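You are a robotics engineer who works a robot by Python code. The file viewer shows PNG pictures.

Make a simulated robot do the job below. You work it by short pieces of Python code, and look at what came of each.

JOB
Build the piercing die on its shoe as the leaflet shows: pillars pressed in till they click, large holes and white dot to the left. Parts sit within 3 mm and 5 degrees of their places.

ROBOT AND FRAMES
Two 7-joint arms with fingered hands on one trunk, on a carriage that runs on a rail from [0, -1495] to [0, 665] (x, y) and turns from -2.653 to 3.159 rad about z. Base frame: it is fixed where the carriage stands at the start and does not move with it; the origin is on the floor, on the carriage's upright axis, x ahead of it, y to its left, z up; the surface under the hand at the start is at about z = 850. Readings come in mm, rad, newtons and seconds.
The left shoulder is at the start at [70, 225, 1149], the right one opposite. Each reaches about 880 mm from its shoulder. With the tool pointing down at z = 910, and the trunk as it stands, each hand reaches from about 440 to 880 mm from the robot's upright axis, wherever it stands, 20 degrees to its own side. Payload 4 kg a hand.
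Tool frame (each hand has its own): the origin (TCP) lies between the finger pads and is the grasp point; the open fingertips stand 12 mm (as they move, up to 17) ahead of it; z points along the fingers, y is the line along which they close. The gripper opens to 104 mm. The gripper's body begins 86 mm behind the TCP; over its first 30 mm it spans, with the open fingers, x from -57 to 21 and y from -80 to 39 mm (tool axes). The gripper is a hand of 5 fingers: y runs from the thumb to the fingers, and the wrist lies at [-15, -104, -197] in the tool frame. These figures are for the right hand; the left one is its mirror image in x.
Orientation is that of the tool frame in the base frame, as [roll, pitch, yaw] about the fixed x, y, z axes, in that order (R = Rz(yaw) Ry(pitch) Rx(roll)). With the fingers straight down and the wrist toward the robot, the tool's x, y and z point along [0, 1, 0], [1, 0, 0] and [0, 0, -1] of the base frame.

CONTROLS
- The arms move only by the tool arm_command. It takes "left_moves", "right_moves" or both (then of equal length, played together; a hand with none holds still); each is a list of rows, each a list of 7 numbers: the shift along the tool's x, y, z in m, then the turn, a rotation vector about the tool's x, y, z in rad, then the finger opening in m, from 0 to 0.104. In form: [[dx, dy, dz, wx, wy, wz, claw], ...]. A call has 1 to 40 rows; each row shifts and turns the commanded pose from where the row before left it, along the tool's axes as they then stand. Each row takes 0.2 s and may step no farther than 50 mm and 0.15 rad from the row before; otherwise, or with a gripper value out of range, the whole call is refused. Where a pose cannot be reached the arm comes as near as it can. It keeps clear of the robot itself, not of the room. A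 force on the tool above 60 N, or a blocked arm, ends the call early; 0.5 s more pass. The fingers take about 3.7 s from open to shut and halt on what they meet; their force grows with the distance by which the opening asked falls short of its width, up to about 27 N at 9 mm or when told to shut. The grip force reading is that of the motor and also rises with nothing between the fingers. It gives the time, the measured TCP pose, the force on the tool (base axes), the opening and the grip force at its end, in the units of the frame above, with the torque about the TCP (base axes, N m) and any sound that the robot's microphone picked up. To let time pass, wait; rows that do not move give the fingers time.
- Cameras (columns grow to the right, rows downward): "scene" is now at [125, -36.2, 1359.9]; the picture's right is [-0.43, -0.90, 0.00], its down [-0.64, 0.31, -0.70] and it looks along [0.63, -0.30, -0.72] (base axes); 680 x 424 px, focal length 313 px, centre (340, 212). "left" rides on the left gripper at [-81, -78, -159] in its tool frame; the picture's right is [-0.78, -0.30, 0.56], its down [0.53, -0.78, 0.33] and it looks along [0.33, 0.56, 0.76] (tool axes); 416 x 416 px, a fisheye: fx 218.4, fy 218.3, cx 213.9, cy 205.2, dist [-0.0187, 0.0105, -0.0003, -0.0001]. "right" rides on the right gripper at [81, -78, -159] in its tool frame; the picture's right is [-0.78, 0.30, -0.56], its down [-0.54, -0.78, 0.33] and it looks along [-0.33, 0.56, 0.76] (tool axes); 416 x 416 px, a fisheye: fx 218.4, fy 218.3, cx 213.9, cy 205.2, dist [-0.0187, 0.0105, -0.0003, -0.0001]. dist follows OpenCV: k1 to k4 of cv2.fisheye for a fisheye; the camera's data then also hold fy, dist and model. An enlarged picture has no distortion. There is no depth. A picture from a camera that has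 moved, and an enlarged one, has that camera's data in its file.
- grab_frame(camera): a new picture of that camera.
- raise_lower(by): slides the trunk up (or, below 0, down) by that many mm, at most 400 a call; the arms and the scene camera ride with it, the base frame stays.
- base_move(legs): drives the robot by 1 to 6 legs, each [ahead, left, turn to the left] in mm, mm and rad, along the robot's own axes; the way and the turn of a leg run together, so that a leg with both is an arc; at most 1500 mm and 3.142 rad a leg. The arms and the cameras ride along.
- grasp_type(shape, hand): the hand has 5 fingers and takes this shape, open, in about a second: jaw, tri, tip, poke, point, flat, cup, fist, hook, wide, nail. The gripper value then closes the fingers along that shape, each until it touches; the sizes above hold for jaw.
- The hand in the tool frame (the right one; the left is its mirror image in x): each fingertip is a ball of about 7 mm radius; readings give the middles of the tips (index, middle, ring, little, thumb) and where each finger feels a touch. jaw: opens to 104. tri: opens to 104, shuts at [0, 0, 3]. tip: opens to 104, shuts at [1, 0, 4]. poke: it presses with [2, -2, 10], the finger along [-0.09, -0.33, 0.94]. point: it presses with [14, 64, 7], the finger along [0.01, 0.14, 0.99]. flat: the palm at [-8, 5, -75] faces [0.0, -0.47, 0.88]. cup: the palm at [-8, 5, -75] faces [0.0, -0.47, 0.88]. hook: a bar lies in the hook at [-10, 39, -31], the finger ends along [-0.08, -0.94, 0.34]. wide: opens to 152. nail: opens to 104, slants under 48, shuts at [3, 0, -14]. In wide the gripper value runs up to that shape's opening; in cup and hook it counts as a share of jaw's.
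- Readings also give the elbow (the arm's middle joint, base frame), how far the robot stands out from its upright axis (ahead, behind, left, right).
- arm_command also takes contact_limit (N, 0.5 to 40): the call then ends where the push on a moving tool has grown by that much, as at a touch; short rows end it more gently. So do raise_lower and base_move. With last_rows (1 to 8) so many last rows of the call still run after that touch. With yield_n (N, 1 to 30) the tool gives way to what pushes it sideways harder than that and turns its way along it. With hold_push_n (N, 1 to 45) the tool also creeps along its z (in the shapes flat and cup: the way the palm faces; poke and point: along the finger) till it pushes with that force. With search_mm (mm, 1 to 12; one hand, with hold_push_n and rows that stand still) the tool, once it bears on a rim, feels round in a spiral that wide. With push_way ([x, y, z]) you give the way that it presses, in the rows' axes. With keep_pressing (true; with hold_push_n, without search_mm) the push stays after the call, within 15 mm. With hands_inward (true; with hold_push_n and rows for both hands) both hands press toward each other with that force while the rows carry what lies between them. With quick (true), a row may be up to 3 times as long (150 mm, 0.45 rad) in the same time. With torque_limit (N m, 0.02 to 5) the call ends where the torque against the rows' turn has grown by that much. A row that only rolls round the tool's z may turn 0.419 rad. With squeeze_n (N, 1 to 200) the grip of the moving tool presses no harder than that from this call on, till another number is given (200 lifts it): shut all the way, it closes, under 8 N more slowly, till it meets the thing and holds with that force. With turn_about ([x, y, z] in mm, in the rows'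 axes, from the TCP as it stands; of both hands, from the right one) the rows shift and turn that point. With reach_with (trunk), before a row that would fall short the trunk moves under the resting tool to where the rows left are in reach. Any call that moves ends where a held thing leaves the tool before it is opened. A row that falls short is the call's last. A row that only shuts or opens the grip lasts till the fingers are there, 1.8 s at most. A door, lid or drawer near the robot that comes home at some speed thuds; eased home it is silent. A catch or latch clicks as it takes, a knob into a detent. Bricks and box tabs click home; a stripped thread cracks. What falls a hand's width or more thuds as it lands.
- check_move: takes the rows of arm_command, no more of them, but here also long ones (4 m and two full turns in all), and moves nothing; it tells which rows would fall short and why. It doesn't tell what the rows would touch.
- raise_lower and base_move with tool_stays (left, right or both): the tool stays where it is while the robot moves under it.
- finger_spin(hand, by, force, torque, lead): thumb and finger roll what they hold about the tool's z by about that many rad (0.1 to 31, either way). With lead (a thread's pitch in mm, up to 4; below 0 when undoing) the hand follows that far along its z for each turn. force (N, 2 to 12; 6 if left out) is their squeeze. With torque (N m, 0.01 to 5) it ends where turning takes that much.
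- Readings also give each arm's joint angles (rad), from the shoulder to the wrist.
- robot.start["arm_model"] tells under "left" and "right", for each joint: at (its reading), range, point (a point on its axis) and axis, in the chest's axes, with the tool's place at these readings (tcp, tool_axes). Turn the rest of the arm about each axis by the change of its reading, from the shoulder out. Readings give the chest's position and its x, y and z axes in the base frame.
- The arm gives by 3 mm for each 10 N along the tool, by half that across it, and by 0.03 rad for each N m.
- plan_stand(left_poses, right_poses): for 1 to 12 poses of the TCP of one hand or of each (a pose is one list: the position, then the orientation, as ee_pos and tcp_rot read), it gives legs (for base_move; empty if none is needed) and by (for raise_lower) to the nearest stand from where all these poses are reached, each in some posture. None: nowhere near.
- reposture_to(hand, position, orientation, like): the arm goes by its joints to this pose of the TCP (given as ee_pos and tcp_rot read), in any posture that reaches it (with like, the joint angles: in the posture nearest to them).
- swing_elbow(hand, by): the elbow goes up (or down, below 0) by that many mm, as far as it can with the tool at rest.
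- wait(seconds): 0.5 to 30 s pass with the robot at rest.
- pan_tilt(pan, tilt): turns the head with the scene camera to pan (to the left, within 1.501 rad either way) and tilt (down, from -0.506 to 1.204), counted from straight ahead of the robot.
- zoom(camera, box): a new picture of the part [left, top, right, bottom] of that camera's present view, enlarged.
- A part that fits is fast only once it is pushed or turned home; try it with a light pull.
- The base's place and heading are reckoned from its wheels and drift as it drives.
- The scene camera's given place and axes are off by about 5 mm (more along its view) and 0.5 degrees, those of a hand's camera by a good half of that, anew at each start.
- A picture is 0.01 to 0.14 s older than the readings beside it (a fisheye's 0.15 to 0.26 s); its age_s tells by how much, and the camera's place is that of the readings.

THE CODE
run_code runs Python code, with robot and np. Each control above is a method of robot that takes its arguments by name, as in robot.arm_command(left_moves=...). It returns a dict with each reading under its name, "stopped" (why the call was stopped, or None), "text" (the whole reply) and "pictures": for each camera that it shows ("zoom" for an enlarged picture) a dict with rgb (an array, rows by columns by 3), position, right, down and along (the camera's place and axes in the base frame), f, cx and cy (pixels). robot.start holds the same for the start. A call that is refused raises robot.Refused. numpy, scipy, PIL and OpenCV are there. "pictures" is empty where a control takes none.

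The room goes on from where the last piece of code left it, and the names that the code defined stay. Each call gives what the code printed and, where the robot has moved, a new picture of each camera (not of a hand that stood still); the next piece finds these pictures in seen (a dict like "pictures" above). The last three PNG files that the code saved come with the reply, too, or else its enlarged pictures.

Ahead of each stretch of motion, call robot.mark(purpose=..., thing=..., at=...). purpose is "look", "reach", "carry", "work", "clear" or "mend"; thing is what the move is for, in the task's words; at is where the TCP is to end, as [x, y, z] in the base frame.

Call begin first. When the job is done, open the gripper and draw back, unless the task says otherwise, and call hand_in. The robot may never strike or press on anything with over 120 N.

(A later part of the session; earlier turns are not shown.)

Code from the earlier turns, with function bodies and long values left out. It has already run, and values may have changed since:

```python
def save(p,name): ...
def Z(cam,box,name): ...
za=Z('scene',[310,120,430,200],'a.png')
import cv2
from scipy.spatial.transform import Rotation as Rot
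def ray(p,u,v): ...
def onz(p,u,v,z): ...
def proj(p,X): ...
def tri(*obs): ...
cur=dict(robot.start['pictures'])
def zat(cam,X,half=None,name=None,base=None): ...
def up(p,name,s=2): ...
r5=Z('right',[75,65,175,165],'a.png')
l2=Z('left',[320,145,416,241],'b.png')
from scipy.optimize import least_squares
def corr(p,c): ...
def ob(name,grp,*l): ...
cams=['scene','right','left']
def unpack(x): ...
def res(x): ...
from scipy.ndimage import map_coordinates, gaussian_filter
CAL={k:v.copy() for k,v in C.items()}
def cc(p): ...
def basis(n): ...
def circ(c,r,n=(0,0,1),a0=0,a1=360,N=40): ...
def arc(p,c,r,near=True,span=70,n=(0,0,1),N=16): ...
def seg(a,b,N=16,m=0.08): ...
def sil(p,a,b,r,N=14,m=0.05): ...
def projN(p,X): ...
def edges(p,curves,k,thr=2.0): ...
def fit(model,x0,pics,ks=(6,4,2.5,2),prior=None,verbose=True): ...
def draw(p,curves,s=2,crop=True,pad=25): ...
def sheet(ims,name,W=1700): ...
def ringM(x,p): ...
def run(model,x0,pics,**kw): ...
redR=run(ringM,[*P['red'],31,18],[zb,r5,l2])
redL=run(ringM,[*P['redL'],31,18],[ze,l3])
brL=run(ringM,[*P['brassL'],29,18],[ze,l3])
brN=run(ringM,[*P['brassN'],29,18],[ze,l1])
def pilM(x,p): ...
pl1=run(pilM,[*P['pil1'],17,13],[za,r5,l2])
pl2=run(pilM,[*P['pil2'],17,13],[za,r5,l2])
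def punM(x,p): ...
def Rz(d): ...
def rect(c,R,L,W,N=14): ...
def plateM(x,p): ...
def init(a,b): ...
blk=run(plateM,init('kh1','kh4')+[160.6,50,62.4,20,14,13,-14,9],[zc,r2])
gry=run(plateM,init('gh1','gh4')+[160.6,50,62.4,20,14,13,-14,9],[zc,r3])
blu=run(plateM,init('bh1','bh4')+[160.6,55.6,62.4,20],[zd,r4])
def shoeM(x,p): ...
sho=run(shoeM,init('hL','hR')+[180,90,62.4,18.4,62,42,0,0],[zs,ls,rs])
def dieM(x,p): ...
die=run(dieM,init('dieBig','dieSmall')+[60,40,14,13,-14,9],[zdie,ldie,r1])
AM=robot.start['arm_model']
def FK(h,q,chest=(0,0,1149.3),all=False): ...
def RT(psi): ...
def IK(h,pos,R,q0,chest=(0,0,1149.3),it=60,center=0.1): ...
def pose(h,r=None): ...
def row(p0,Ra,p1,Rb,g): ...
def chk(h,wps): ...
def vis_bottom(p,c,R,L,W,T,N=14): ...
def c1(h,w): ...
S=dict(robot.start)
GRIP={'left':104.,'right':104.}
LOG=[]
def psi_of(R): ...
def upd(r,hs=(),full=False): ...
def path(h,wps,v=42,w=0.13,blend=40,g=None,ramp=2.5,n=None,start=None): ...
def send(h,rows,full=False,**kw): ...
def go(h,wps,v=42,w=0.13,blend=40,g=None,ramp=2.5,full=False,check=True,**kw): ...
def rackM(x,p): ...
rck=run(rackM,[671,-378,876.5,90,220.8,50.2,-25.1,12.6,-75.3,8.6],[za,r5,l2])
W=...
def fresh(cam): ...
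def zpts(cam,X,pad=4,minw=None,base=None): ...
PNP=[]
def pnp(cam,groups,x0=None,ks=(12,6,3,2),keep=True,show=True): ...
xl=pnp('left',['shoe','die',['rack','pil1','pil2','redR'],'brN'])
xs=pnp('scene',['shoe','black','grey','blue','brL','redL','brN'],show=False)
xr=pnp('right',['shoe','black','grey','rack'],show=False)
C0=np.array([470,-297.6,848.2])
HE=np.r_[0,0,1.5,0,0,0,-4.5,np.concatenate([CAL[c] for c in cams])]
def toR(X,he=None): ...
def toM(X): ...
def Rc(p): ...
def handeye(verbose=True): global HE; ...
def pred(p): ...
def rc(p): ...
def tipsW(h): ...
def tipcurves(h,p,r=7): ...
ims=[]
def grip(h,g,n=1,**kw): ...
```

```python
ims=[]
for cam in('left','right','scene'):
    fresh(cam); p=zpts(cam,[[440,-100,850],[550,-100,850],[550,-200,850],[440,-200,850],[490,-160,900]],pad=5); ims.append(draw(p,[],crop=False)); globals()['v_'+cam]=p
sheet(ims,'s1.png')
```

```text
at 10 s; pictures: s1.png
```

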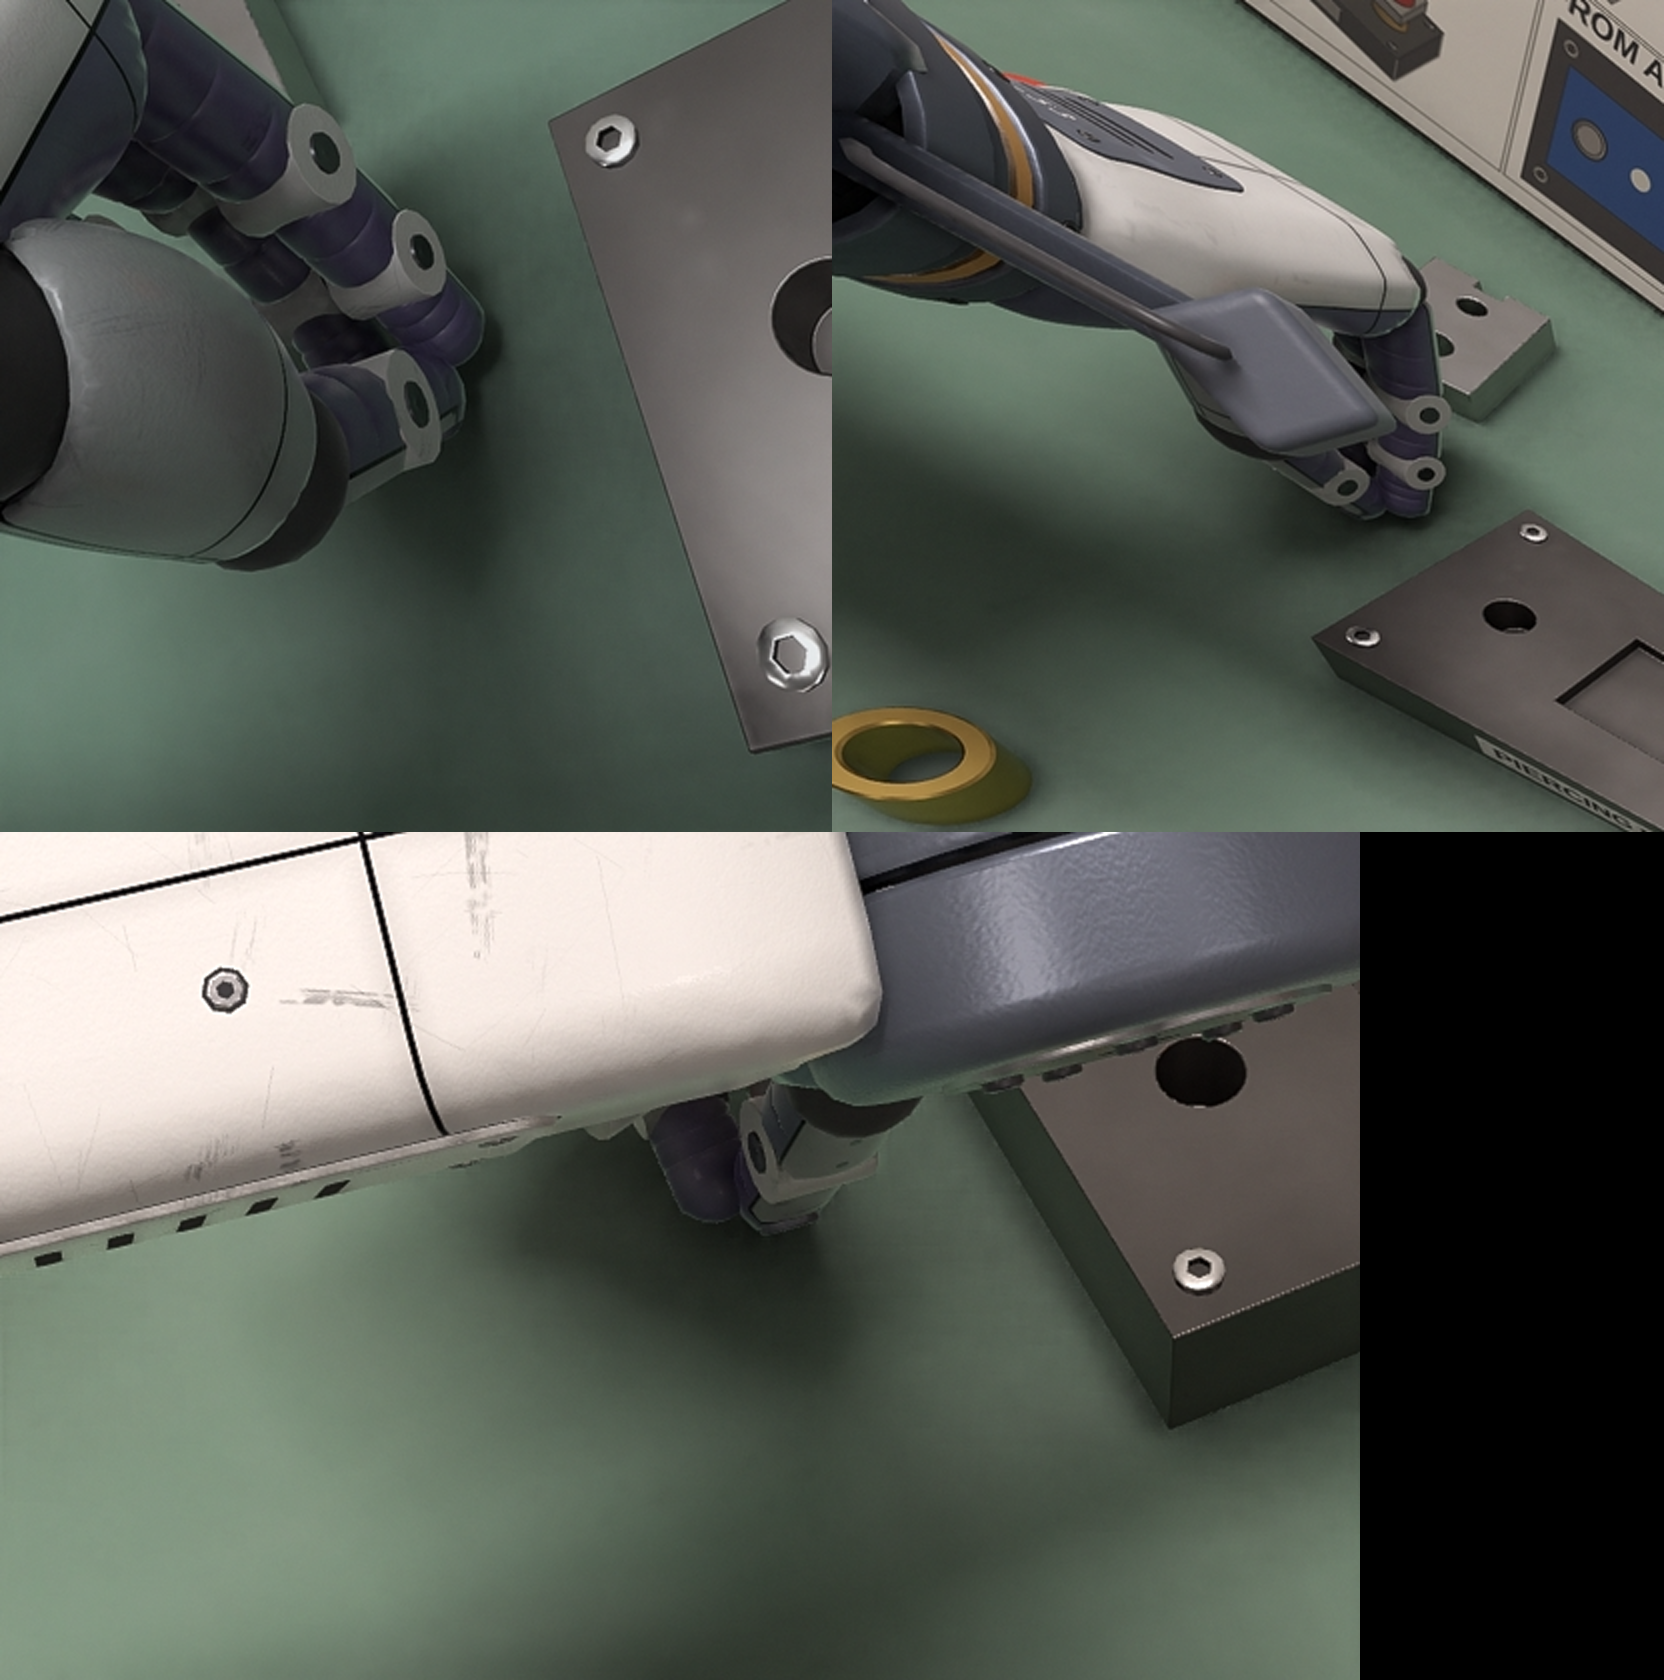

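```python
ims=[]
CAL['left']=pnp('left',['shoe',['rack','pil1','pil2','redR']],x0=pred(cur['left']),show=False)
CAL['scene']=pnp('scene',['shoe','black','grey','blue','brL','brN'],show=False)
CAL['right']=pnp('right',['shoe','black','grey','rack'],show=False)
handeye()
a=onz(cc(v_right),(1471-832)/2,307/2,863.4); b=onz(cc(v_right),(1469-832)/2,392/2,863.4); c=onz(cc(v_right),(1552-832)/2,320/2,863.4)
print(a,b,c); e=(b-c)/np.linalg.norm(b-c); x=[*(a+14*e),np.degrees(np.arctan2(e[1],e[0]))]
p=zpts('right',[x[:3]])
d2=run(lambda y,p:dieM(np.r_[y[0],y[1],863.4,y[2],die[4:]],p),[x[0],x[1],x[3]],[p])
for cam in('left','right','scene'):
    p=rc(zpts(cam,tipsW('left')[[0,1,4]],pad=18)); ims.append(draw(p,tipcurves('left',p),pad=60))
sheet(ims,'s1.png')
```

```text
pnp left [ 1.57  3.4   2.65  2.66 -1.28  1.42] rms 0.27 sd [0.29 0.2  0.18 0.89 1.12 0.83]
pnp scene [ 2.65  2.17 11.92 -2.14 -5.97 -0.59] rms 0.27 sd [0.25 0.26 0.16 0.41 0.37 0.21]
pnp right [ 3.16 -1.28 -3.71 -4.07 -2.34 -0.81] rms 0.21 sd [0.44 0.39 0.21 0.75 1.   0.45]
T [-0.03  1.24  1.85  0.03 -0.51  0.78 -4.98] sd [1.47 1.4  0.87 0.64 0.64 2.43 0.86]
mounts [[ 2.39  1.72 13.31 -1.83 -6.61 -1.  ]
 [ 1.66 -2.43 -3.37 -2.75 -2.29 -0.8 ]
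 [ 0.51  3.    2.54  1.29 -0.64  1.53]]
left 3.6 [ 1.06  0.33  0.09 -0.51 -0.34  0.76]
scene 3.6 [ 0.03 -0.1   0.02 -0.02 -0.08  0.03]
right 3.6 [ 0.26 -0.15  0.15 -0.51 -0.55 -0.19]
left 9.6 [-0.29  0.42 -0.17  1.34 -1.14 -0.89]
scene 9.6 [ 0.01  0.14  0.05  0.13 -0.07  0.02]
right 9.6 [ 0.1  -0.32 -0.28 -0.49 -0.06 -0.41]
[ 589.73 -125.86  863.4 ] [ 552.56 -154.19  863.4 ] [ 609.73 -142.79  863.4 ]
fit [ 575.92 -129.69 -167.68] rms 0.35 sd [0.16 0.12 0.4 ]
at 10 s; pictures: s1.png
```

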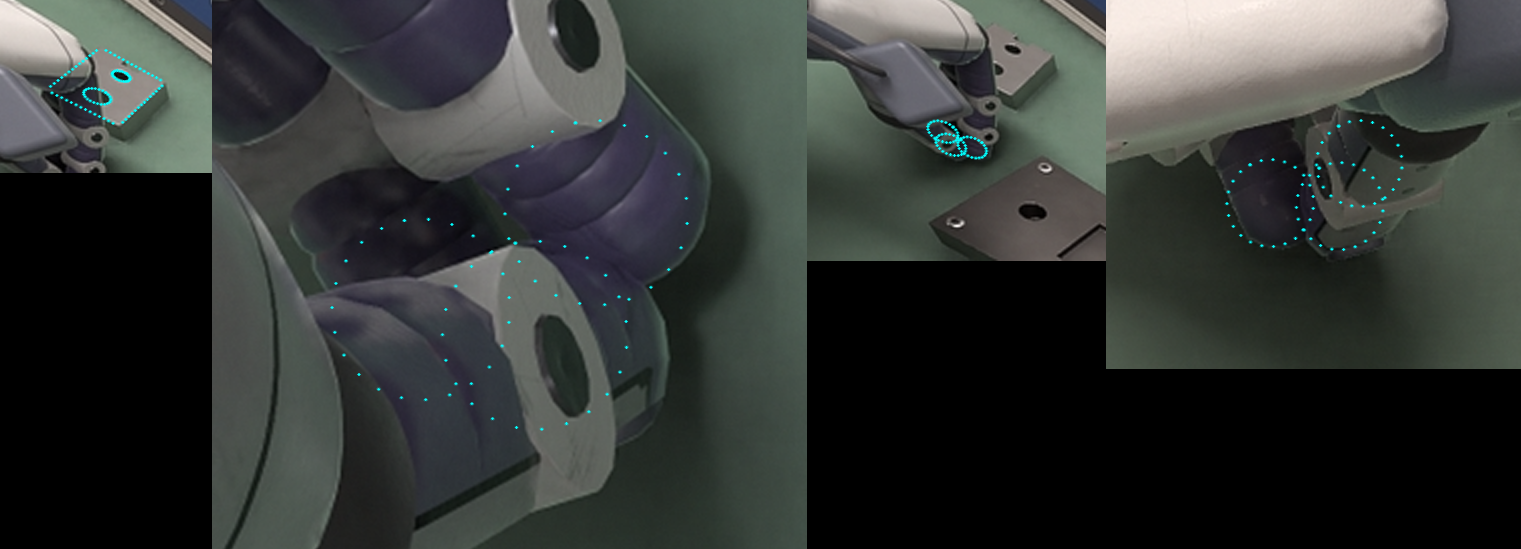

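```python
die[[0,1,3]]=d2
c1('right',[(576,-130,930,102.3),(576,-130,862,102.3),(576,-130,940,102.3),(470,-297,940,0),(470,-297,885,0)])
c1('left',[(492,-165,930,8),(576,-130,930,-77.7),(576,-130,862,-77.7),(576,-130,940,-77.7),(470,-297,940,-179),(470,-297,885,-179)])
def IK2(h,pos,R,q0):
    rg=np.array(AM[h]['range']); mid=rg.mean(1); hw=(rg[:,1]-rg[:,0])/2
    def rr(q):
        p,Rt=FK(h,q); return np.r_[(pos-p),300*Rot.from_matrix(R@Rt.T).as_rotvec(),2*((q-mid)/hw)**3]
    s=least_squares(rr,np.clip(q0,rg[:,0]+.03,rg[:,1]-.03),bounds=(rg[:,0]+.02,rg[:,1]-.02),max_nfev=80); return s.x,np.linalg.norm(s.fun[:6])
plan=[(576,-130,930,102),(576,-130,862,102),(470,-297,885,0),(671,-303,950,20),(671,-353,1030,20),(470,-235,950,20),(470,-360,950,20),(340,-176,868,90),(470,-360,1000,90),(411,-605,862,42),(470,-297,1000,180),(470,-297,905,180),(581,-328,870,20),(475,-449,862,67),(564,-274,905,90),(470,-283,1000,90),(629,-532,905,20),(610,-618,890,0),(470,-297,1030,90)]
q=np.array([1.23,0.53,-1.31,1.53,1.67,-1.12,-0.69])
for w in plan:
    q,e=IK2('right',np.array(w[:3],float),RT(w[3]),q); pts=FK('right',q,all=True)[2]; print(w,q,round(e,1),'elbow',pts[3].round())
```

```text
right hand would fall short: row 1, 2, 3, 4, 5 (row 1: joint 1, 2 at its end (1 is at the shoulder); short by 19.0 mm and 0.07 rad; another posture of the arm reaches the last pose; with reach_with the robot looks for a place from which the rows are in reach)
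left hand would fall short: row 5, 6 (row 5: the arm would meet the robot's body; short by 93.0 mm and 0.838 rad; no clear posture reaches the last pose from here; with reach_with the robot looks for a place from which the rows are in reach)
(576, -130, 930, 102) [ 1.34  0.63 -1.25  1.34  1.92 -1.41 -1.12] 0.0 elbow [ 350. -409. 1090.]
(576, -130, 862, 102) [ 1.2   0.61 -1.22  1.3   1.84 -1.36 -1.2 ] 0.0 elbow [ 343. -403. 1051.]
(470, -297, 885, 0) [ 0.92  1.33 -1.1   2.27  0.81 -1.16  1.03] 0.0 elbow [ 153. -551. 1097.]
(671, -303, 950, 20) [ 1.3   0.91 -1.17  1.43  1.29 -1.1   0.14] 0.0 elbow [ 288. -481. 1098.]
(671, -353, 1030, 20) [ 1.5   0.95 -1.21  1.33  1.45 -1.2   0.01] 0.0 elbow [ 282. -491. 1141.]
(470, -235, 950, 20) [ 1.24  1.26 -1.2   2.28  1.11 -1.17  0.72] 0.0 elbow [ 189. -542. 1116.]
(470, -360, 950, 20) [ 0.65  1.54 -0.64  2.12  1.4  -0.96  0.27] 0.0 elbow [  96. -564. 1141.]
(340, -176, 868, 90) [ 0.78  1.24 -1.01  2.31  1.64 -1.05 -0.66] 0.0 elbow [ 168. -541. 1067.]
(470, -360, 1000, 90) [ 1.38  1.29 -1.2   1.63  2.14 -1.54 -1.19] 0.0 elbow [ 181. -547. 1136.]
(411, -605, 862, 42) [ 1.11  1.66 -1.45  1.33  2.36 -1.02 -1.36] 0.0 elbow [  62. -565. 1156.]
(470, -297, 1000, 180) [ 1.92  0.8  -1.95  1.5   2.22 -1.98 -2.44] 0.0 elbow [ 307. -457. 1227.]
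(470, -297, 905, 180) [ 1.69  0.81 -1.89  1.5   2.07 -1.86 -2.46] 0.0 elbow [ 316. -459. 1172.]
(581, -328, 870, 20) [ 0.94  1.14 -1.01  1.76  1.18 -0.96  0.24] 0.0 elbow [ 204. -527. 1065.]
(475, -449, 862, 67) [ 0.42  1.3  -0.43  1.51  1.92 -1.3  -1.2 ] 0.0 elbow [ 127. -550. 1066.]
(564, -274, 905, 90) [ 1.21  0.93 -1.15  1.38  1.93 -1.4  -1.19] 0.0 elbow [ 278. -486. 1080.]
(470, -283, 1000, 90) [ 1.36  1.2  -1.16  1.77  2.08 -1.44 -0.99] 0.0 elbow [ 209. -535. 1127.]
(629, -532, 905, 20) [ 1.01  1.08 -0.78  1.07  1.53 -1.13 -0.54] 0.0 elbow [ 223. -519. 1071.]
(610, -618, 890, 0) [ 0.92  1.13 -0.69  0.99  1.39 -1.03 -0.32] 0.0 elbow [ 203. -528. 1068.]
(470, -297, 1030, 90) [ 1.47  1.21 -1.21  1.73  2.13 -1.5  -1.  ] 0.0 elbow [ 207. -537. 1142.]
at 10 s; pictures: scene
```

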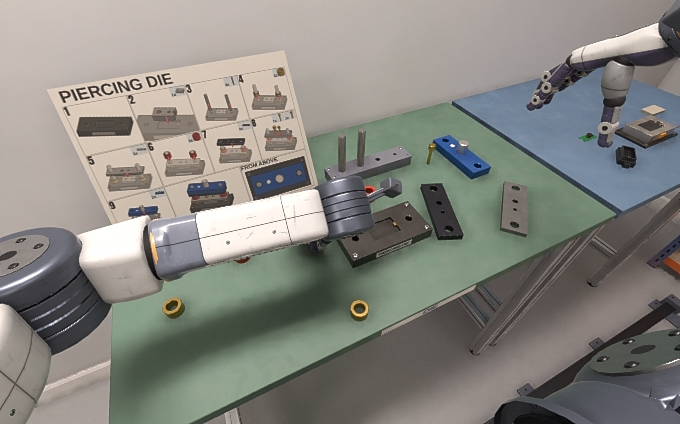

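```python
q0=np.array(S['right_joint angles'])
for w in [(540,-190,1060,90),(500,-280,1080,70),(576,-130,1040,102)]:
    q1,e=IK2('right',np.array(w[:3],float),RT(w[3]),[1.34,0.63,-1.25,1.34,1.92,-1.41,-1.12]); print(w,q1,e)
    for t in np.linspace(0,1,9):
        p,R,pts,_=FK('right',q0*(1-t)+t*q1,all=True); print('  ',p.round(),R[:,2],pts[3].round())
c1('left',[(492,-165,930,8),(480,105,930,-45),(480,105,865,-45),(470,-235,1000,-60),(470,-235,895,-60)])
c1('left',[(492,-165,930,8),(480,105,930,-70),(480,105,865,-70),(470,-235,1000,-70),(470,-235,895,-70)])
```

```text
(540, -190, 1060, 90) [ 1.57  0.86 -1.25  1.54  2.05 -1.47 -0.83] 0.006345591552839296
   [ 370. -530. 1106.] [ 0.  0. -1.] [ -10. -423. 1414.]
   [ 438. -557. 1126.] [ 0.4   0.02 -0.92] [ -27. -478. 1356.]
   [ 487. -598. 1131.] [ 0.62 -0.06 -0.78] [ -22. -521. 1291.]
   [ 526. -624. 1102.] [ 0.64 -0.15 -0.76] [   5. -550. 1228.]
   [ 563. -604. 1050.] [ 0.52 -0.15 -0.84] [  52. -564. 1175.]
   [ 595. -527. 1003.] [ 0.33 -0.06 -0.94] [ 113. -563. 1139.]
   [ 606. -412.  989.] [ 0.14  0.01 -0.99] [ 181. -546. 1123.]
   [ 587. -291. 1012.] [ 0.02  0.01 -1.  ] [ 248. -514. 1129.]
   [ 540. -190. 1060.] [ 0.  0. -1.] [ 307. -470. 1156.]
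(500, -280, 1080, 70) [ 1.57  1.17 -1.19  1.74  2.01 -1.42 -0.59] 0.005295004453028703
   [ 370. -530. 1106.] [ 0.  0. -1.] [ -10. -423. 1414.]
   [ 432. -549. 1133.] [ 0.39  0.02 -0.92] [ -31. -469. 1365.]
   [ 473. -586. 1151.] [ 0.62 -0.06 -0.78] [ -36. -507. 1309.]
   [ 501. -616. 1139.] [ 0.66 -0.15 -0.74] [ -22. -536. 1254.]
   [ 526. -612. 1100.] [ 0.57 -0.17 -0.81] [   9. -555. 1206.]
   [ 548. -560. 1057.] [ 0.4  -0.09 -0.91] [  53. -565. 1169.]
   [ 557. -470. 1036.] [ 0.21 -0.   -0.98] [ 107. -564. 1147.]
   [ 541. -368. 1045.] [ 0.06  0.03 -1.  ] [ 165. -552. 1143.]
   [ 500. -280. 1080.] [ 0.  0. -1.] [ 220. -531. 1157.]
(576, -130, 1040, 102) [ 1.57  0.62 -1.28  1.3   2.06 -1.53 -1.04] 0.007647389432064544
   [ 370. -530. 1106.] [ 0.  0. -1.] [ -10. -423. 1414.]
   [ 444. -568. 1123.] [ 0.42  0.01 -0.91] [ -23. -485. 1349.]
   [ 498. -618. 1119.] [ 0.62 -0.09 -0.78] [ -11. -530. 1277.]
   [ 543. -645. 1075.] [ 0.61 -0.18 -0.77] [  26. -558. 1207.]
   [ 588. -614. 1008.] [ 0.46 -0.17 -0.87] [  85. -565. 1151.]
   [ 628. -519.  958.] [ 0.25 -0.08 -0.96] [ 158. -552. 1116.]
   [ 643. -385.  948.] [ 0.07 -0.03 -1.  ] [ 234. -520. 1105.]
   [ 625. -247.  981.] [-0.01 -0.03 -1.  ] [ 304. -470. 1119.]
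   [ 576. -130. 1040.] [ 0.  0. -1.] [ 359. -406. 1153.]
every row is in reach
every row is in reach
at 10 s; pictures: scene
```

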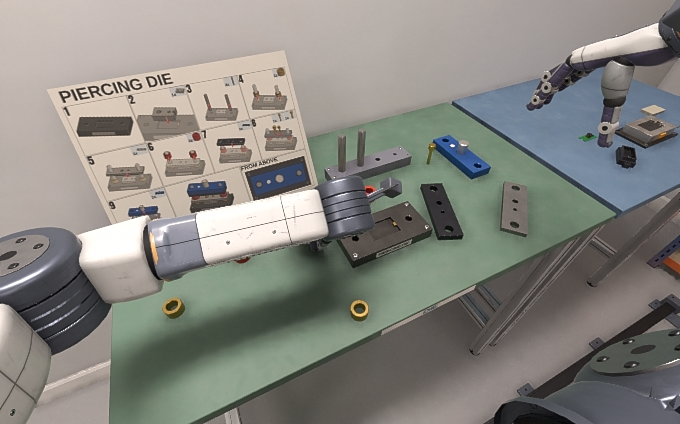

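```python
robot.mark(purpose='clear',thing='die block',at=[480,104,950])
go('left',[(492,-165,950,8),(480,104,950,-70)],g=48)
robot.mark(purpose='mend',thing='die block',at=[575,-129,862])
upd(robot.grasp_type(shape='tri',hand='right'),['right'])
def eul(R): return [float(a) for a in Rot.from_matrix(R).as_euler('xyz')]
upd(robot.reposture_to(hand='right',position=[500,-280,1080],orientation=eul(RT(70)),like=[1.57,1.17,-1.19,1.74,2.01,-1.42,-0.59]),['right'])
print(S['right_joint angles'])
def see(cam,groups,**kw):
    fresh(cam); CAL[cam]=pred(cur[cam]); CAL[cam]=pnp(cam,groups,**kw)
ims=[]
see('right',['shoe','die','redL'])
handeye()
D=toR(die[:3]); print(D)
go('right',[(D[0],D[1],980,102.3),(D[0],D[1],895,102.3)],g=54,blend=60)
```

```text
15 rows
t 13.1 stopped None ["left joints allow a turn about the tool's z of: [2.967, -2.793]"] chest [0.3, 0.4, 1146.9]
left [479.6 104.2 949.1] psi -69.95 zaxis [-4. -3.] F [-0.4, 0.2, 0.0] T [-0.02, 0.0, 0.01] w 47.3 gf 0.0
  tips [[-8.6, 31.2, 4.4], [8.2, 31.1, 4.8], [23.5, -7.0, -55.0], [36.4, -8.9, -62.2], [-0.4, -32.9, 3.6]] [("left joints allow a turn about the tool's z of", [2.967, -2.793])]
t 14.0 stopped None [] chest [0.3, 0.4, 1146.9]
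right [ 369.2 -531.3 1106.4] psi 0.01 zaxis [1. 0.] F [0.5, 0.3, 0.4] T [0.01, 0.02, -0.03] w 102.1 gf 0.1
  tips [[8.6, 58.6, 2.3], [-8.3, 59.6, 4.1], [-25.7, -6.9, -53.3], [-36.7, -8.6, -56.7], [-0.3, -60.8, 3.1]] []
t 18.6 stopped None [] chest [1.0, 0.3, 1149.3]
right [ 500.1 -279.5 1079.7] psi 70.14 zaxis [1. 3.] F [0.0, 0.1, -0.3] T [0.0, -0.01, 0.02] w 102.1 gf 0.1
  tips [[8.6, 58.6, 2.3], [-8.3, 59.6, 4.1], [-24.8, -6.6, -55.2], [-36.4, -7.4, -62.2], [-0.3, -60.8, 3.1]] []
[1.513, 1.161, -1.112, 1.742, 1.991, -1.436, -0.585]
pnp right [ 4.19  0.15 -2.9  -2.88 -9.02  2.31] rms 0.43 sd [1.28 0.98 0.31 2.   2.92 1.88]
T [-0.76  0.97  1.93  0.4  -0.59  0.93 -4.95] sd [0.64 0.75 0.86 0.59 0.61 2.38 0.85]
mounts [[ 3.19  1.97 12.82 -1.92 -6.98 -0.85]
 [ 1.81 -1.56 -3.51 -2.59 -3.05 -0.77]
 [ 0.91  3.4   1.91  1.17 -1.03  1.59]]
scene 3.6 [ 0.03 -0.1   0.02 -0.02 -0.08  0.04]
right 3.6 [ 0.26 -0.2   0.01 -0.41 -0.09 -0.11]
left 9.6 [-0.33  0.48 -0.14  1.36 -1.15 -0.9 ]
scene 9.6 [ 0.02  0.15  0.05  0.13 -0.08  0.03]
right 9.6 [ 0.1  -0.38 -0.42 -0.39  0.4  -0.33]
right 18.6 [ 1.84  0.76  0.72  0.56 -5.65  2.32]
[ 574.47 -129.45  865.4 ]
9 rows
t 20.9 stopped None ["right joints allow a turn about the tool's z of: [3.84, -1.92]"] chest [0.1, -0.3, 1149.3]
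right [ 574.7 -132.3  895.3] psi 101.90 zaxis [-4. -6.] F [0.9, 0.2, -0.2] T [0.01, 0.0, 0.0] w 53.7 gf 0.1
  tips [[7.4, 33.9, 4.0], [-8.4, 33.6, 3.3], [-24.8, -6.6, -55.2], [-35.8, -7.9, -62.3], [-0.3, -34.5, 2.8]] [("right joints allow a turn about the tool's z of", [3.84, -1.92])]
at 21 s; pictures: scene, right, left, 119_zoom.png, 120_zoom.png, 121_zoom.png
```

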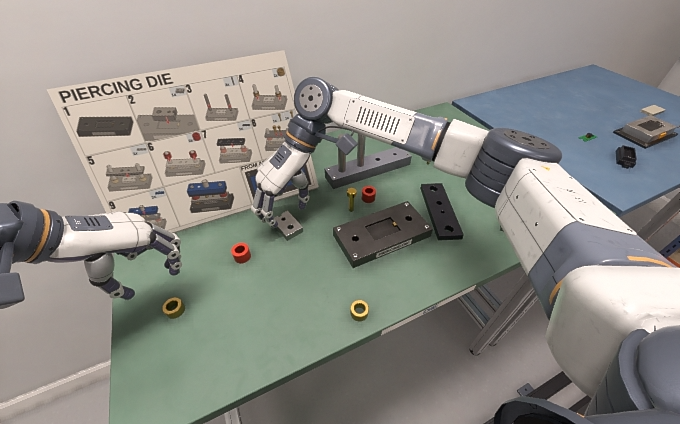

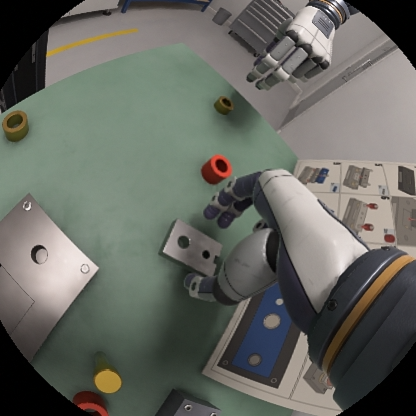

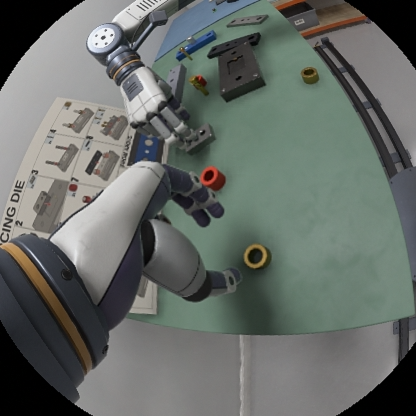

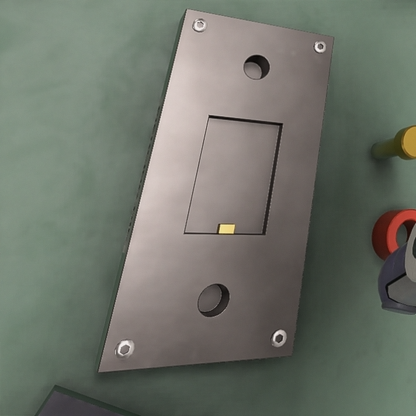

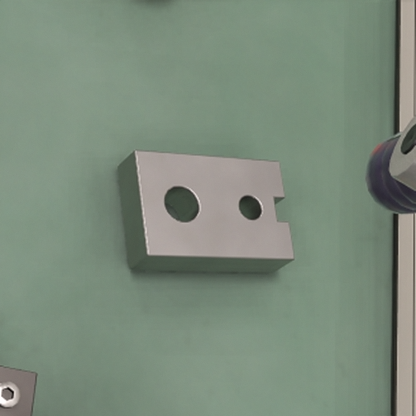

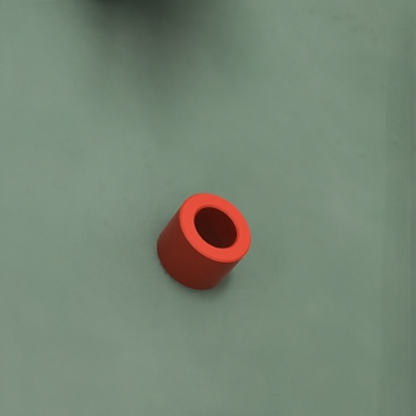

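```python
PNP=[v for v in PNP if v['t']!=18.6]; handeye(False)
r=robot.grab_frame(camera='right'); print(list(r.keys()))
p,R=pose('right'); print(R.T@(r['pictures']['right']['position']-p))
ims=[]
see('right',['shoe','redL','brN','brL'],show=False)
see('scene',['shoe','black','brL','brN','redL'],show=False)
see('left',['shoe','brL','brN','redL'],show=False)
handeye()
d2=run(lambda y,p:dieM(np.r_[y,die[4:]],p),die[:4],[zpts(c,np.vstack(dieM(die,None))) for c in('right','scene')])
die[:4]=d2; print(toR(die[:3]))
p=rc(zpts('right',tipsW('right')[[0,1,4]],pad=18)); ims.append(draw(p,tipcurves('right',p),pad=30,s=1.5))
sheet([cv2.resize(i,None,fx=.6,fy=.6,interpolation=cv2.INTER_AREA) for i in ims],'s1.png')
```

```text
['stopped', 'text', 'taken', 'pictures']
[  80.85  -78.51 -159.64]
pnp right [ 2.13 -1.4  -2.47 -3.53 -3.78 -1.64] rms 0.49 sd [0.31 0.28 0.18 0.97 1.14 0.89]
pnp scene [ 3.08  1.78 11.75 -2.64 -6.73 -0.75] rms 0.33 sd [0.41 0.54 0.15 0.88 0.6  0.34]
pnp left [ 0.41  2.29  2.87  1.27 -0.23  2.63] rms 0.42 sd [0.31 0.28 0.33 0.81 1.04 0.47]
T [ 0.47  1.15  1.66  0.19 -0.17  1.87 -3.98] sd [0.38 0.35 0.86 0.49 0.51 1.33 0.73]
mounts [[ 2.71  1.22 13.06 -2.28 -7.55 -1.81]
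 [ 2.56 -2.57 -2.91 -2.39 -3.17 -1.97]
 [ 0.3   2.2   2.69  0.36 -0.9   1.1 ]]
left 9.6 [-0.07  0.78 -0.14  1.35 -1.24 -1.06]
scene 9.6 [-0.08  0.19  0.08  0.2   0.1   0.05]
right 9.6 [-0.07 -0.49 -0.42 -0.46  0.15 -0.1 ]
right 20.9 [ 0.54  0.4   0.37 -0.05 -0.98 -1.17]
scene 20.9 [ 0.35 -0.2  -0.1  -0.3  -0.66 -0.1 ]
left 20.9 [-0.26 -0.93 -0.04 -0.29 -0.06  0.28]
fit [ 575.74 -129.19  863.91 -167.29] rms 0.51 sd [0.03 0.03 0.05 0.07]
[ 575.47 -128.51  865.56]
at 21 s; pictures: s1.png
```

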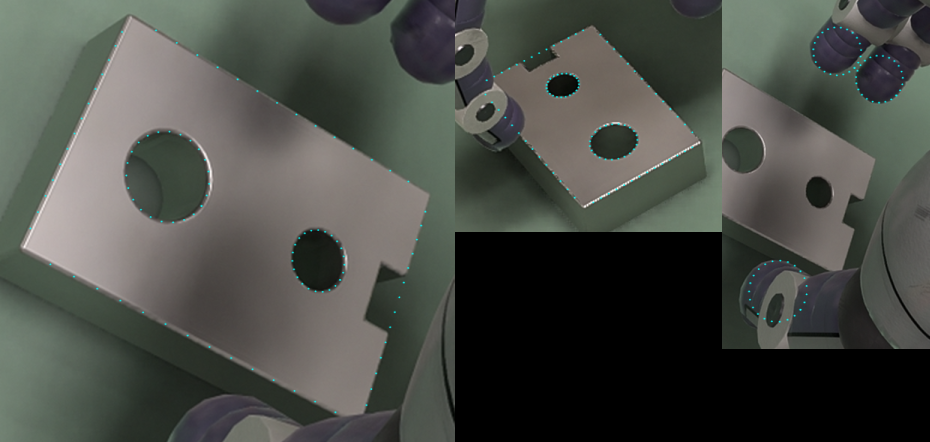

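```python
CMD={'right':(np.array([574.6,-130.7,895.]),Rot.from_rotvec([-0.003,0.001,0]).as_matrix()@RT(102.16)),'left':pose('left')}
def track(h,rows,r,kw={}):
    p,R=CMD[h]
    for x in rows: p=p+R@np.array(x[:3])*1000; R=R@Rot.from_rotvec(x[3:6]).as_matrix()
    CMD[h]=(p,R)
    if r['stopped'] or 'hold_push_n' in kw or 'yield_n' in kw: CMD[h]=pose(h,r)
    GRIP[h]=rows[-1][6]*1000
def upd(r,hs=(),full=False):
    S.update({k:v for k,v in r.items() if k!='pictures'}); 
    for k,v in r['pictures'].items():
        if k!='zoom': v['cam']=k; cur[k]=v
    LOG.append(r)
    if full: print(r['text'])
    known=('time_s','left_','right_','trunk travel','robot x','stands out','chest ','head pan','left joints','right joints')
    ex=[l for l in r['text'].split('\n') if not l.startswith(known)]
    print('t',r.get('time_s'),'stopped',r['stopped'],ex,'chest',r.get('chest position'))
    for h in hs:
        p,R=pose(h); print(h,p,'cmd',CMD[h][0].round(1),'psi %.2f'%psi_of(R),'zax',(R[:2,2]*1000).round(),'F',S[h+'_ft_force'],'T',S[h+'_wrist_torque'],'w',S[h+'_grip_width'],'gf',S[h+'_gripper_force']); t=S[h+'_fingertips']; print('  tips',t if S[h+'_shape']!='tri' else [t[0],t[1],t[4]],[(k,v) for k,v in r.items() if k.startswith(h+'_') and k not in robot.start])
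    return r
def send(h,rows,full=False,**kw):
    for i in range(0,len(rows),40):
        r=robot.arm_command(**{h+'_moves':rows[i:i+40]},**kw); track(h,rows[i:i+40],r,kw)
        if r['stopped']: break
    return upd(r,[h],full)
def go(h,wps,v=42,w=0.13,blend=40,g=None,ramp=2.5,full=False,check=True,**kw):
    rows=path(h,wps,v,w,blend,g,ramp,start=CMD[h])
    if check:
        t=robot.check_move(**{h+'_moves':rows[:40]})['text'].split('\n')[0]
        if 'every row' not in t: raise RuntimeError(t)
    return send(h,rows,full,**kw)
def show(f=.6,name='s1.png',W=1500): sheet([cv2.resize(i,None,fx=f,fy=f,interpolation=cv2.INTER_AREA) for i in ims if i.size],name,W)
def peek(X,camsl,pad=10):
    for c in camsl:
        fresh(c); CAL[c]=CAL[c] if c=='scene' else pred(cur[c]); ims.append(draw(zpts(c,X,pad=pad),[],crop=False))
robot.mark(purpose='mend',thing='die block',at=[575.5,-128.5,861])
go('right',[(575.5,-128.3,885,102.7),(575.5,-128.3,861,102.7)],v=8,g=50,contact_limit=4)
ims=[];peek(toM(tipsW('right')[[0,1,4]]),['right','scene','left']);show(.5)
```

```text
t 22.9 stopped None [] chest [0.2, -0.1, 1152.0]
right [ 576.4 -129.1  861.8] cmd [ 575.5 -128.3  861. ] psi 102.41 zax [-2. -7.] F [-0.3, 0.1, -0.1] T [0.02, 0.0, 0.02] w 49.4 gf 0.0
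  tips [[8.7, 32.4, 4.6], [-9.2, 32.2, 4.3], [-0.2, -33.0, 3.4]] []
at 23 s; pictures: scene, right, s1.png
```

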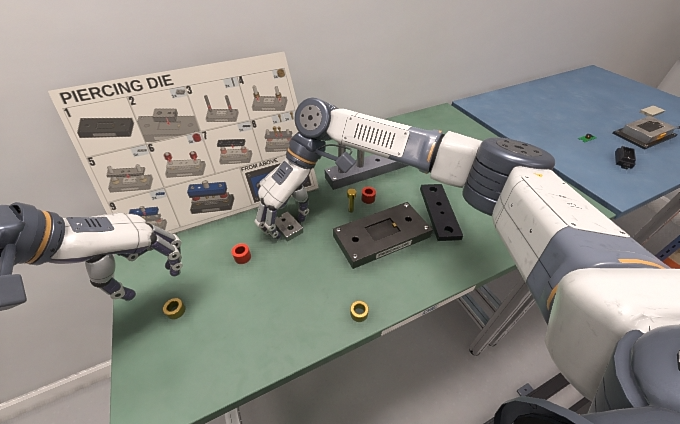

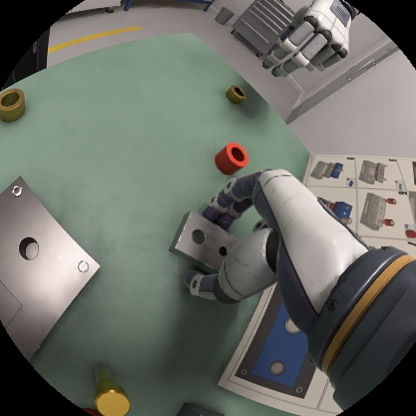

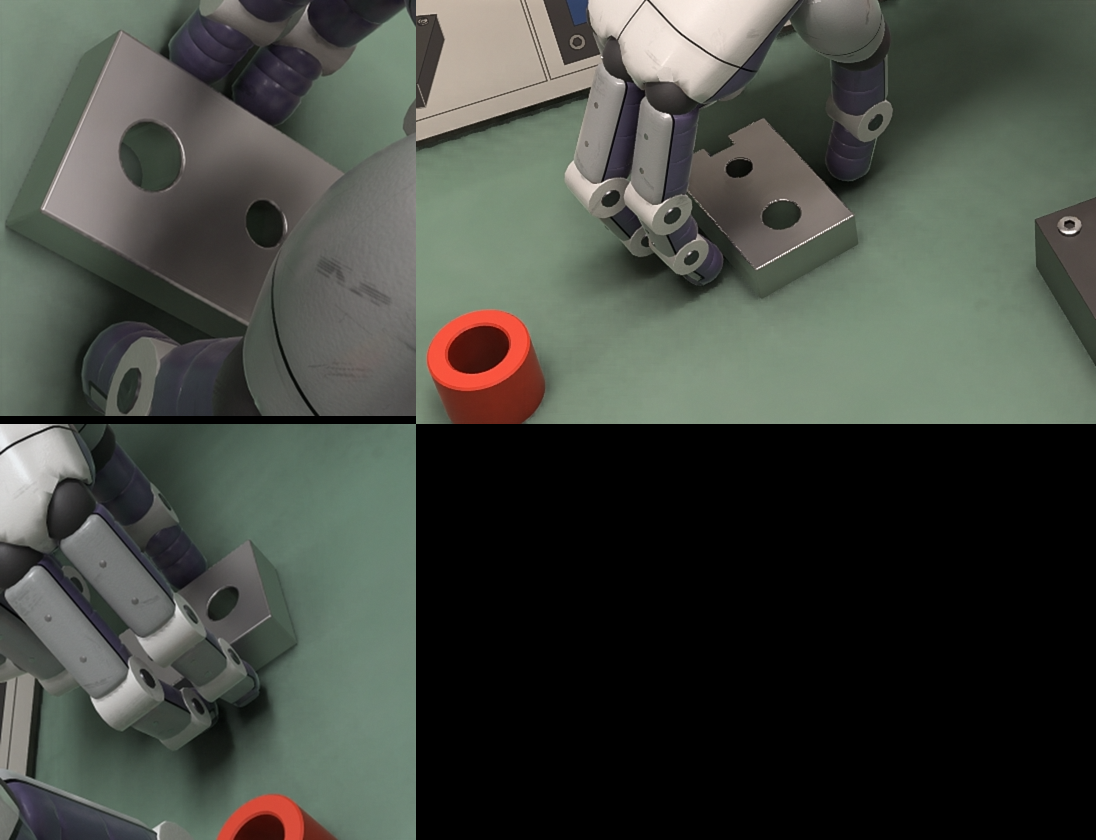

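```python
grip('right',0,1,squeeze_n=7)
ims=[];peek(toM(tipsW('right')[[0,1,4]]),['right','scene']);show(.5)
```

```text
t 24.5 stopped None [] chest [0.1, -0.0, 1152.0]
right [ 576.3 -128.9  862. ] cmd [ 575.5 -128.3  861. ] psi 102.41 zax [-3. -5.] F [-0.3, -0.1, -0.1] T [0.06, 0.02, -0.02] w 35.8 gf 6.7
  tips [[8.8, 24.9, 4.1], [-9.8, 26.4, 4.0], [0.4, -25.6, 2.5]] [('right_mean force', [-0.07, 0.64, 0.65]), ('right_touch', [[10.2, 22.4, 6.3], [-8.8, 19.7, 4.0], None, None, [-0.3, -20.5, 3.1]])]
at 24 s; pictures: scene, right, s1.png
```

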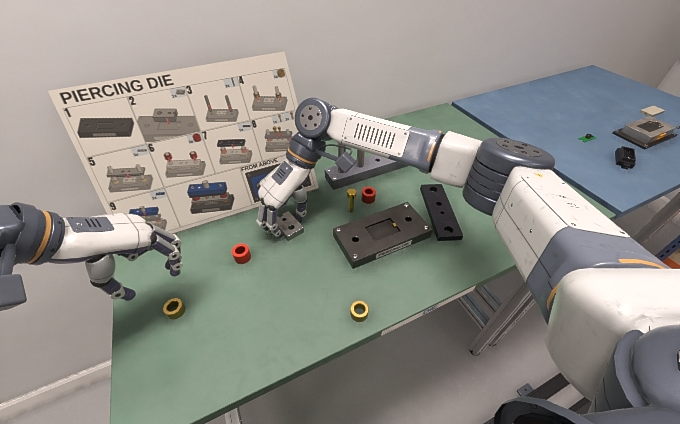

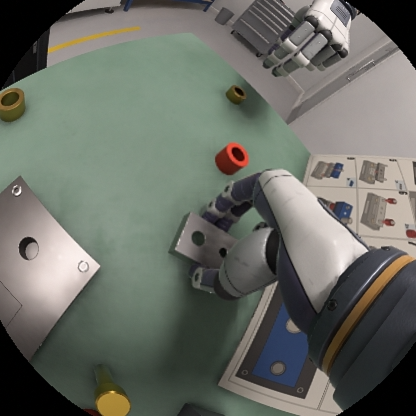

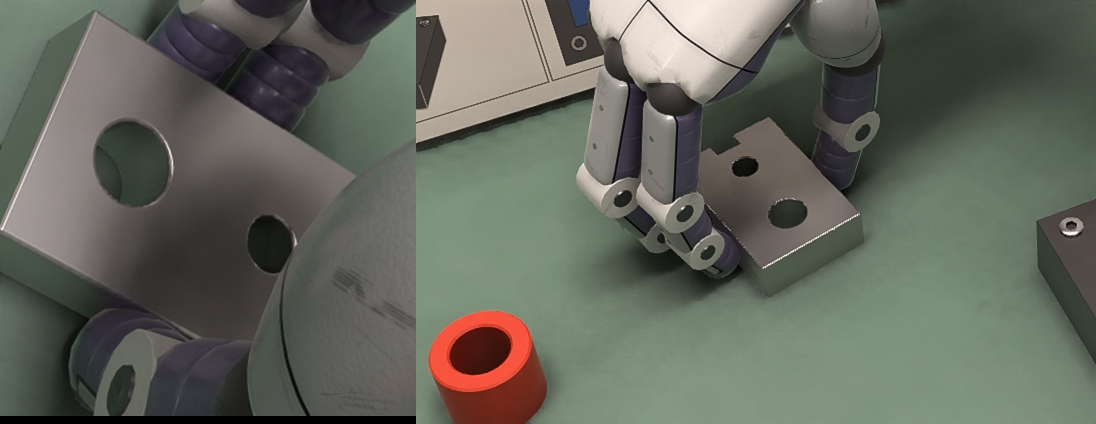

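```python
SH=toR(sho[:3]); print(SH)
robot.mark(purpose='carry',thing='die block',at=[SH[0],SH[1],886])
go('right',[(575.5,-128.3,895,102.7)],v=12,ramp=1.5,squeeze_n=10)
if S['right_grip_width']>30 and not S['stopped']:
    go('right',[(560,-140,935,95),(SH[0],SH[1]+20,935,10),(SH[0],SH[1],896,0)],v=30,blend=25)
ims=[];peek(toM(tipsW('right')[[0,1,4]]),['right','scene','left'],pad=35);show(.5)
```

```text
[ 470.39 -296.47  874.32]
t 25.8 stopped None [] chest [0.4, -0.1, 1152.0]
right [ 575.7 -128.9  894.8] cmd [ 575.5 -128.3  895. ] psi 102.41 zax [-2. -7.] F [0.2, 0.0, -3.4] T [-0.02, -0.02, -0.01] w 35.6 gf 10.1
  tips [[8.8, 24.9, 4.1], [-7.9, 24.2, 2.1], [0.4, -25.6, 2.5]] [('right_touch', [[8.1, 19.8, 3.3], [-8.9, 19.7, 2.5], None, None, [-0.1, -19.8, 2.7]])]
t 29.7 stopped None [] chest [1.0, 0.2, 1148.7]
right [ 470.2 -296.9  896.1] cmd [ 470.4 -296.5  896. ] psi 0.07 zax [-3.  2.] F [-0.3, -0.5, -2.4] T [0.01, 0.0, 0.0] w 35.3 gf 10.4
  tips [[8.8, 24.9, 4.1], [-8.8, 25.2, 2.7], [0.4, -25.6, 2.5]] [('right_touch', [[7.9, 20.5, 3.8], [-8.8, 19.6, 4.0], None, None, [0.4, -19.8, 2.2]])]
at 30 s; pictures: scene, right, s1.png
```

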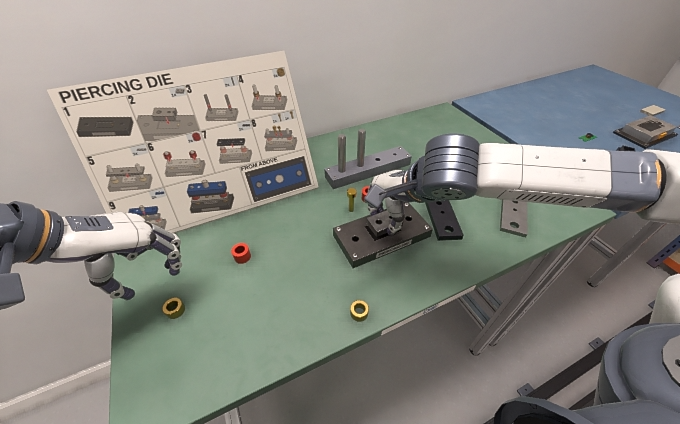

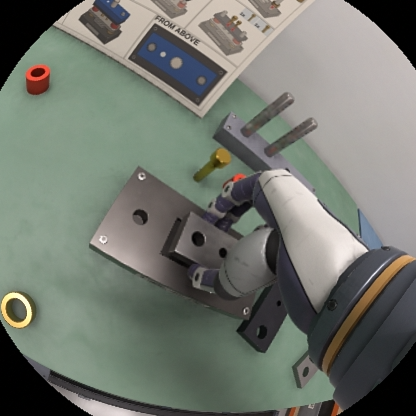

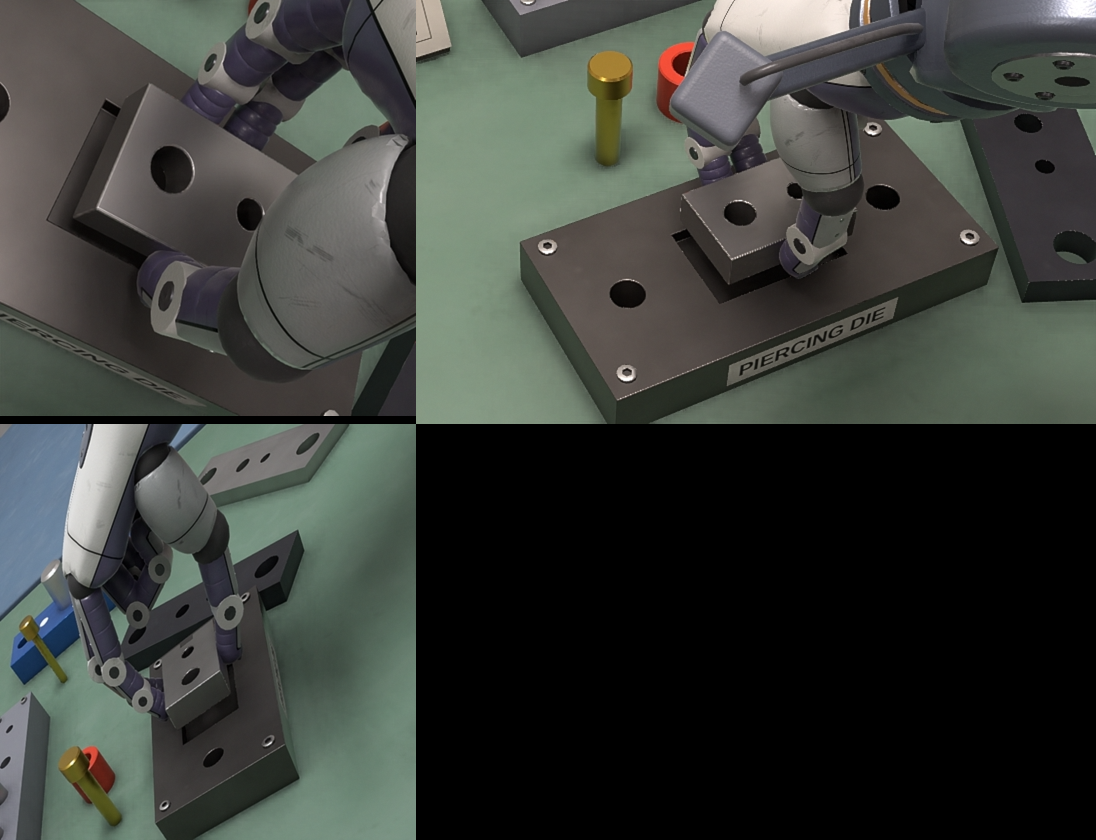

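```python
def R6(x): return Rot.from_rotvec([np.radians(x[4]),np.radians(x[5]),0]).as_matrix()@Rz(x[3])
def capsules(h):
    m=1 if h=='right' else -1; t=np.array(S[h+'_fingertips']); out=[]
    th=t[4]; out+=[(th,th+[0,-8,-22],8.5),(th+[0,-8,-22],np.array([0,-38,-55.]),11),(np.array([0,-38,-62.]),np.array([0,-45,-100.]),19),(np.array([-15*m,-104,-197.]),np.array([-17*m,-10,-115.]),36)]
    for f in t[:4]:
        k=np.array([f[0],25,-82.]); out+=[(f,f+[0,10,-14],7.5),(f+[0,10,-14],f+[0,19,-36],8.5),(f+[0,19,-36],k,9.5)]
    p,R=pose(h); return [(toM(p+R@a),toM(p+R@b),r) for a,b,r in out]
def masked(p,hs=('left','right'),extra=()):
    q=cc(p); m=np.zeros(p['rgb'].shape[:2],'uint8')
    for a,b,r in sum([capsules(h) for h in hs],[])+list(extra):
        a=np.array(a,float);b=np.array(b,float)
        for t0 in np.linspace(0,.75,4):
            X=np.vstack([circ(c,r,q['position']-c,N=16) for c in(a+(b-a)*t0,a+(b-a)*(t0+.25))])
            if ((X-q['position'])@q['along']).min()<8: continue
            u=np.clip(projN(q,X),-2e4,2e4); cv2.fillConvexPoly(m,cv2.convexHull(u.astype('int32')),1)
    p['mask']=m>0; return p
def die6(x,p):
    c=np.array(x[:3]);R=R6(x);e=R[:,0]
    return rect(c,R,die[4],die[5],20)+[circ(c+e*die[6],die[7]/2,R[:,2],N=30),circ(c+e*die[8],die[9]/2,R[:,2],N=24)]+vis_bottom(p,c,R,die[4],die[5],15.8)
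ims=[]
see('right',['shoe','redL','brN',['rack','pil1','pil2']],show=False)
see('scene',['shoe','blue','brL','brN','redL'],show=False)
see('left',['shoe','brL','brN','redL'],show=False,keep=False)
handeye(False)
pics=[masked(zpts(c,np.vstack(die6([470,-297,897,90,0,0],cc(cur[c]))))) for c in cams]
best=None
for roll in(0,7,14):
    x=fit(die6,[470+roll*.12,-297.5,897,90,0,roll],[cc(p) for p in pics],ks=(14,10,6,4,2.5))
    best=x
x=run(die6,best,pics,ks=(3,2)); show()
```

```text
pnp right [ 4.39 -1.61 -3.2  -4.3  -4.44 -1.23] rms 0.36 sd [0.19 0.23 0.08 0.83 0.55 0.51]
pnp scene [ 3.42  2.9  11.75 -0.82 -7.2  -0.3 ] rms 0.43 sd [0.52 0.61 0.18 0.99 0.8  0.43]
pnp left [0.15 2.42 3.04 1.64 1.05 2.13] rms 0.45 sd [0.32 0.37 0.36 1.1  1.06 0.5 ]
fit [ 470.58 -300.25  897.08   91.17   -0.5    -0.52] rms 0.52 sd [0.03 0.02 0.04 0.06 0.06 0.11]
fit [ 470.58 -300.25  897.08   91.17   -0.5    -0.52] rms 0.52 sd [0.03 0.02 0.04 0.06 0.06 0.11]
Traceback (most recent call last):
  File "code29", line 29, in <module>
    x=fit(die6,[470+roll*.12,-297.5,897,90,0,roll],[cc(p) for p in pics],ks=(14,10,6,4,2.5))
  File "code10", line 49, in fit
    s=least_squares(rr,x,x_scale=1.0); x=s.x
  File "code10", line 45, in rr
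    r=[(((projN(p,np.vstack(model(x,p)))-E)*Nn).sum(1))[ok] for p,(E,Nn,ok) in zip(pics,D)]
          ~~~~~~~~~~~~~~~~~~~~~~~~~~~~~~^~
ValueError: operands could not be broadcast together with shapes (148,2) (162,2)
at 30 s; pictures: 193_zoom.png, 194_zoom.png, 195_zoom.png
```

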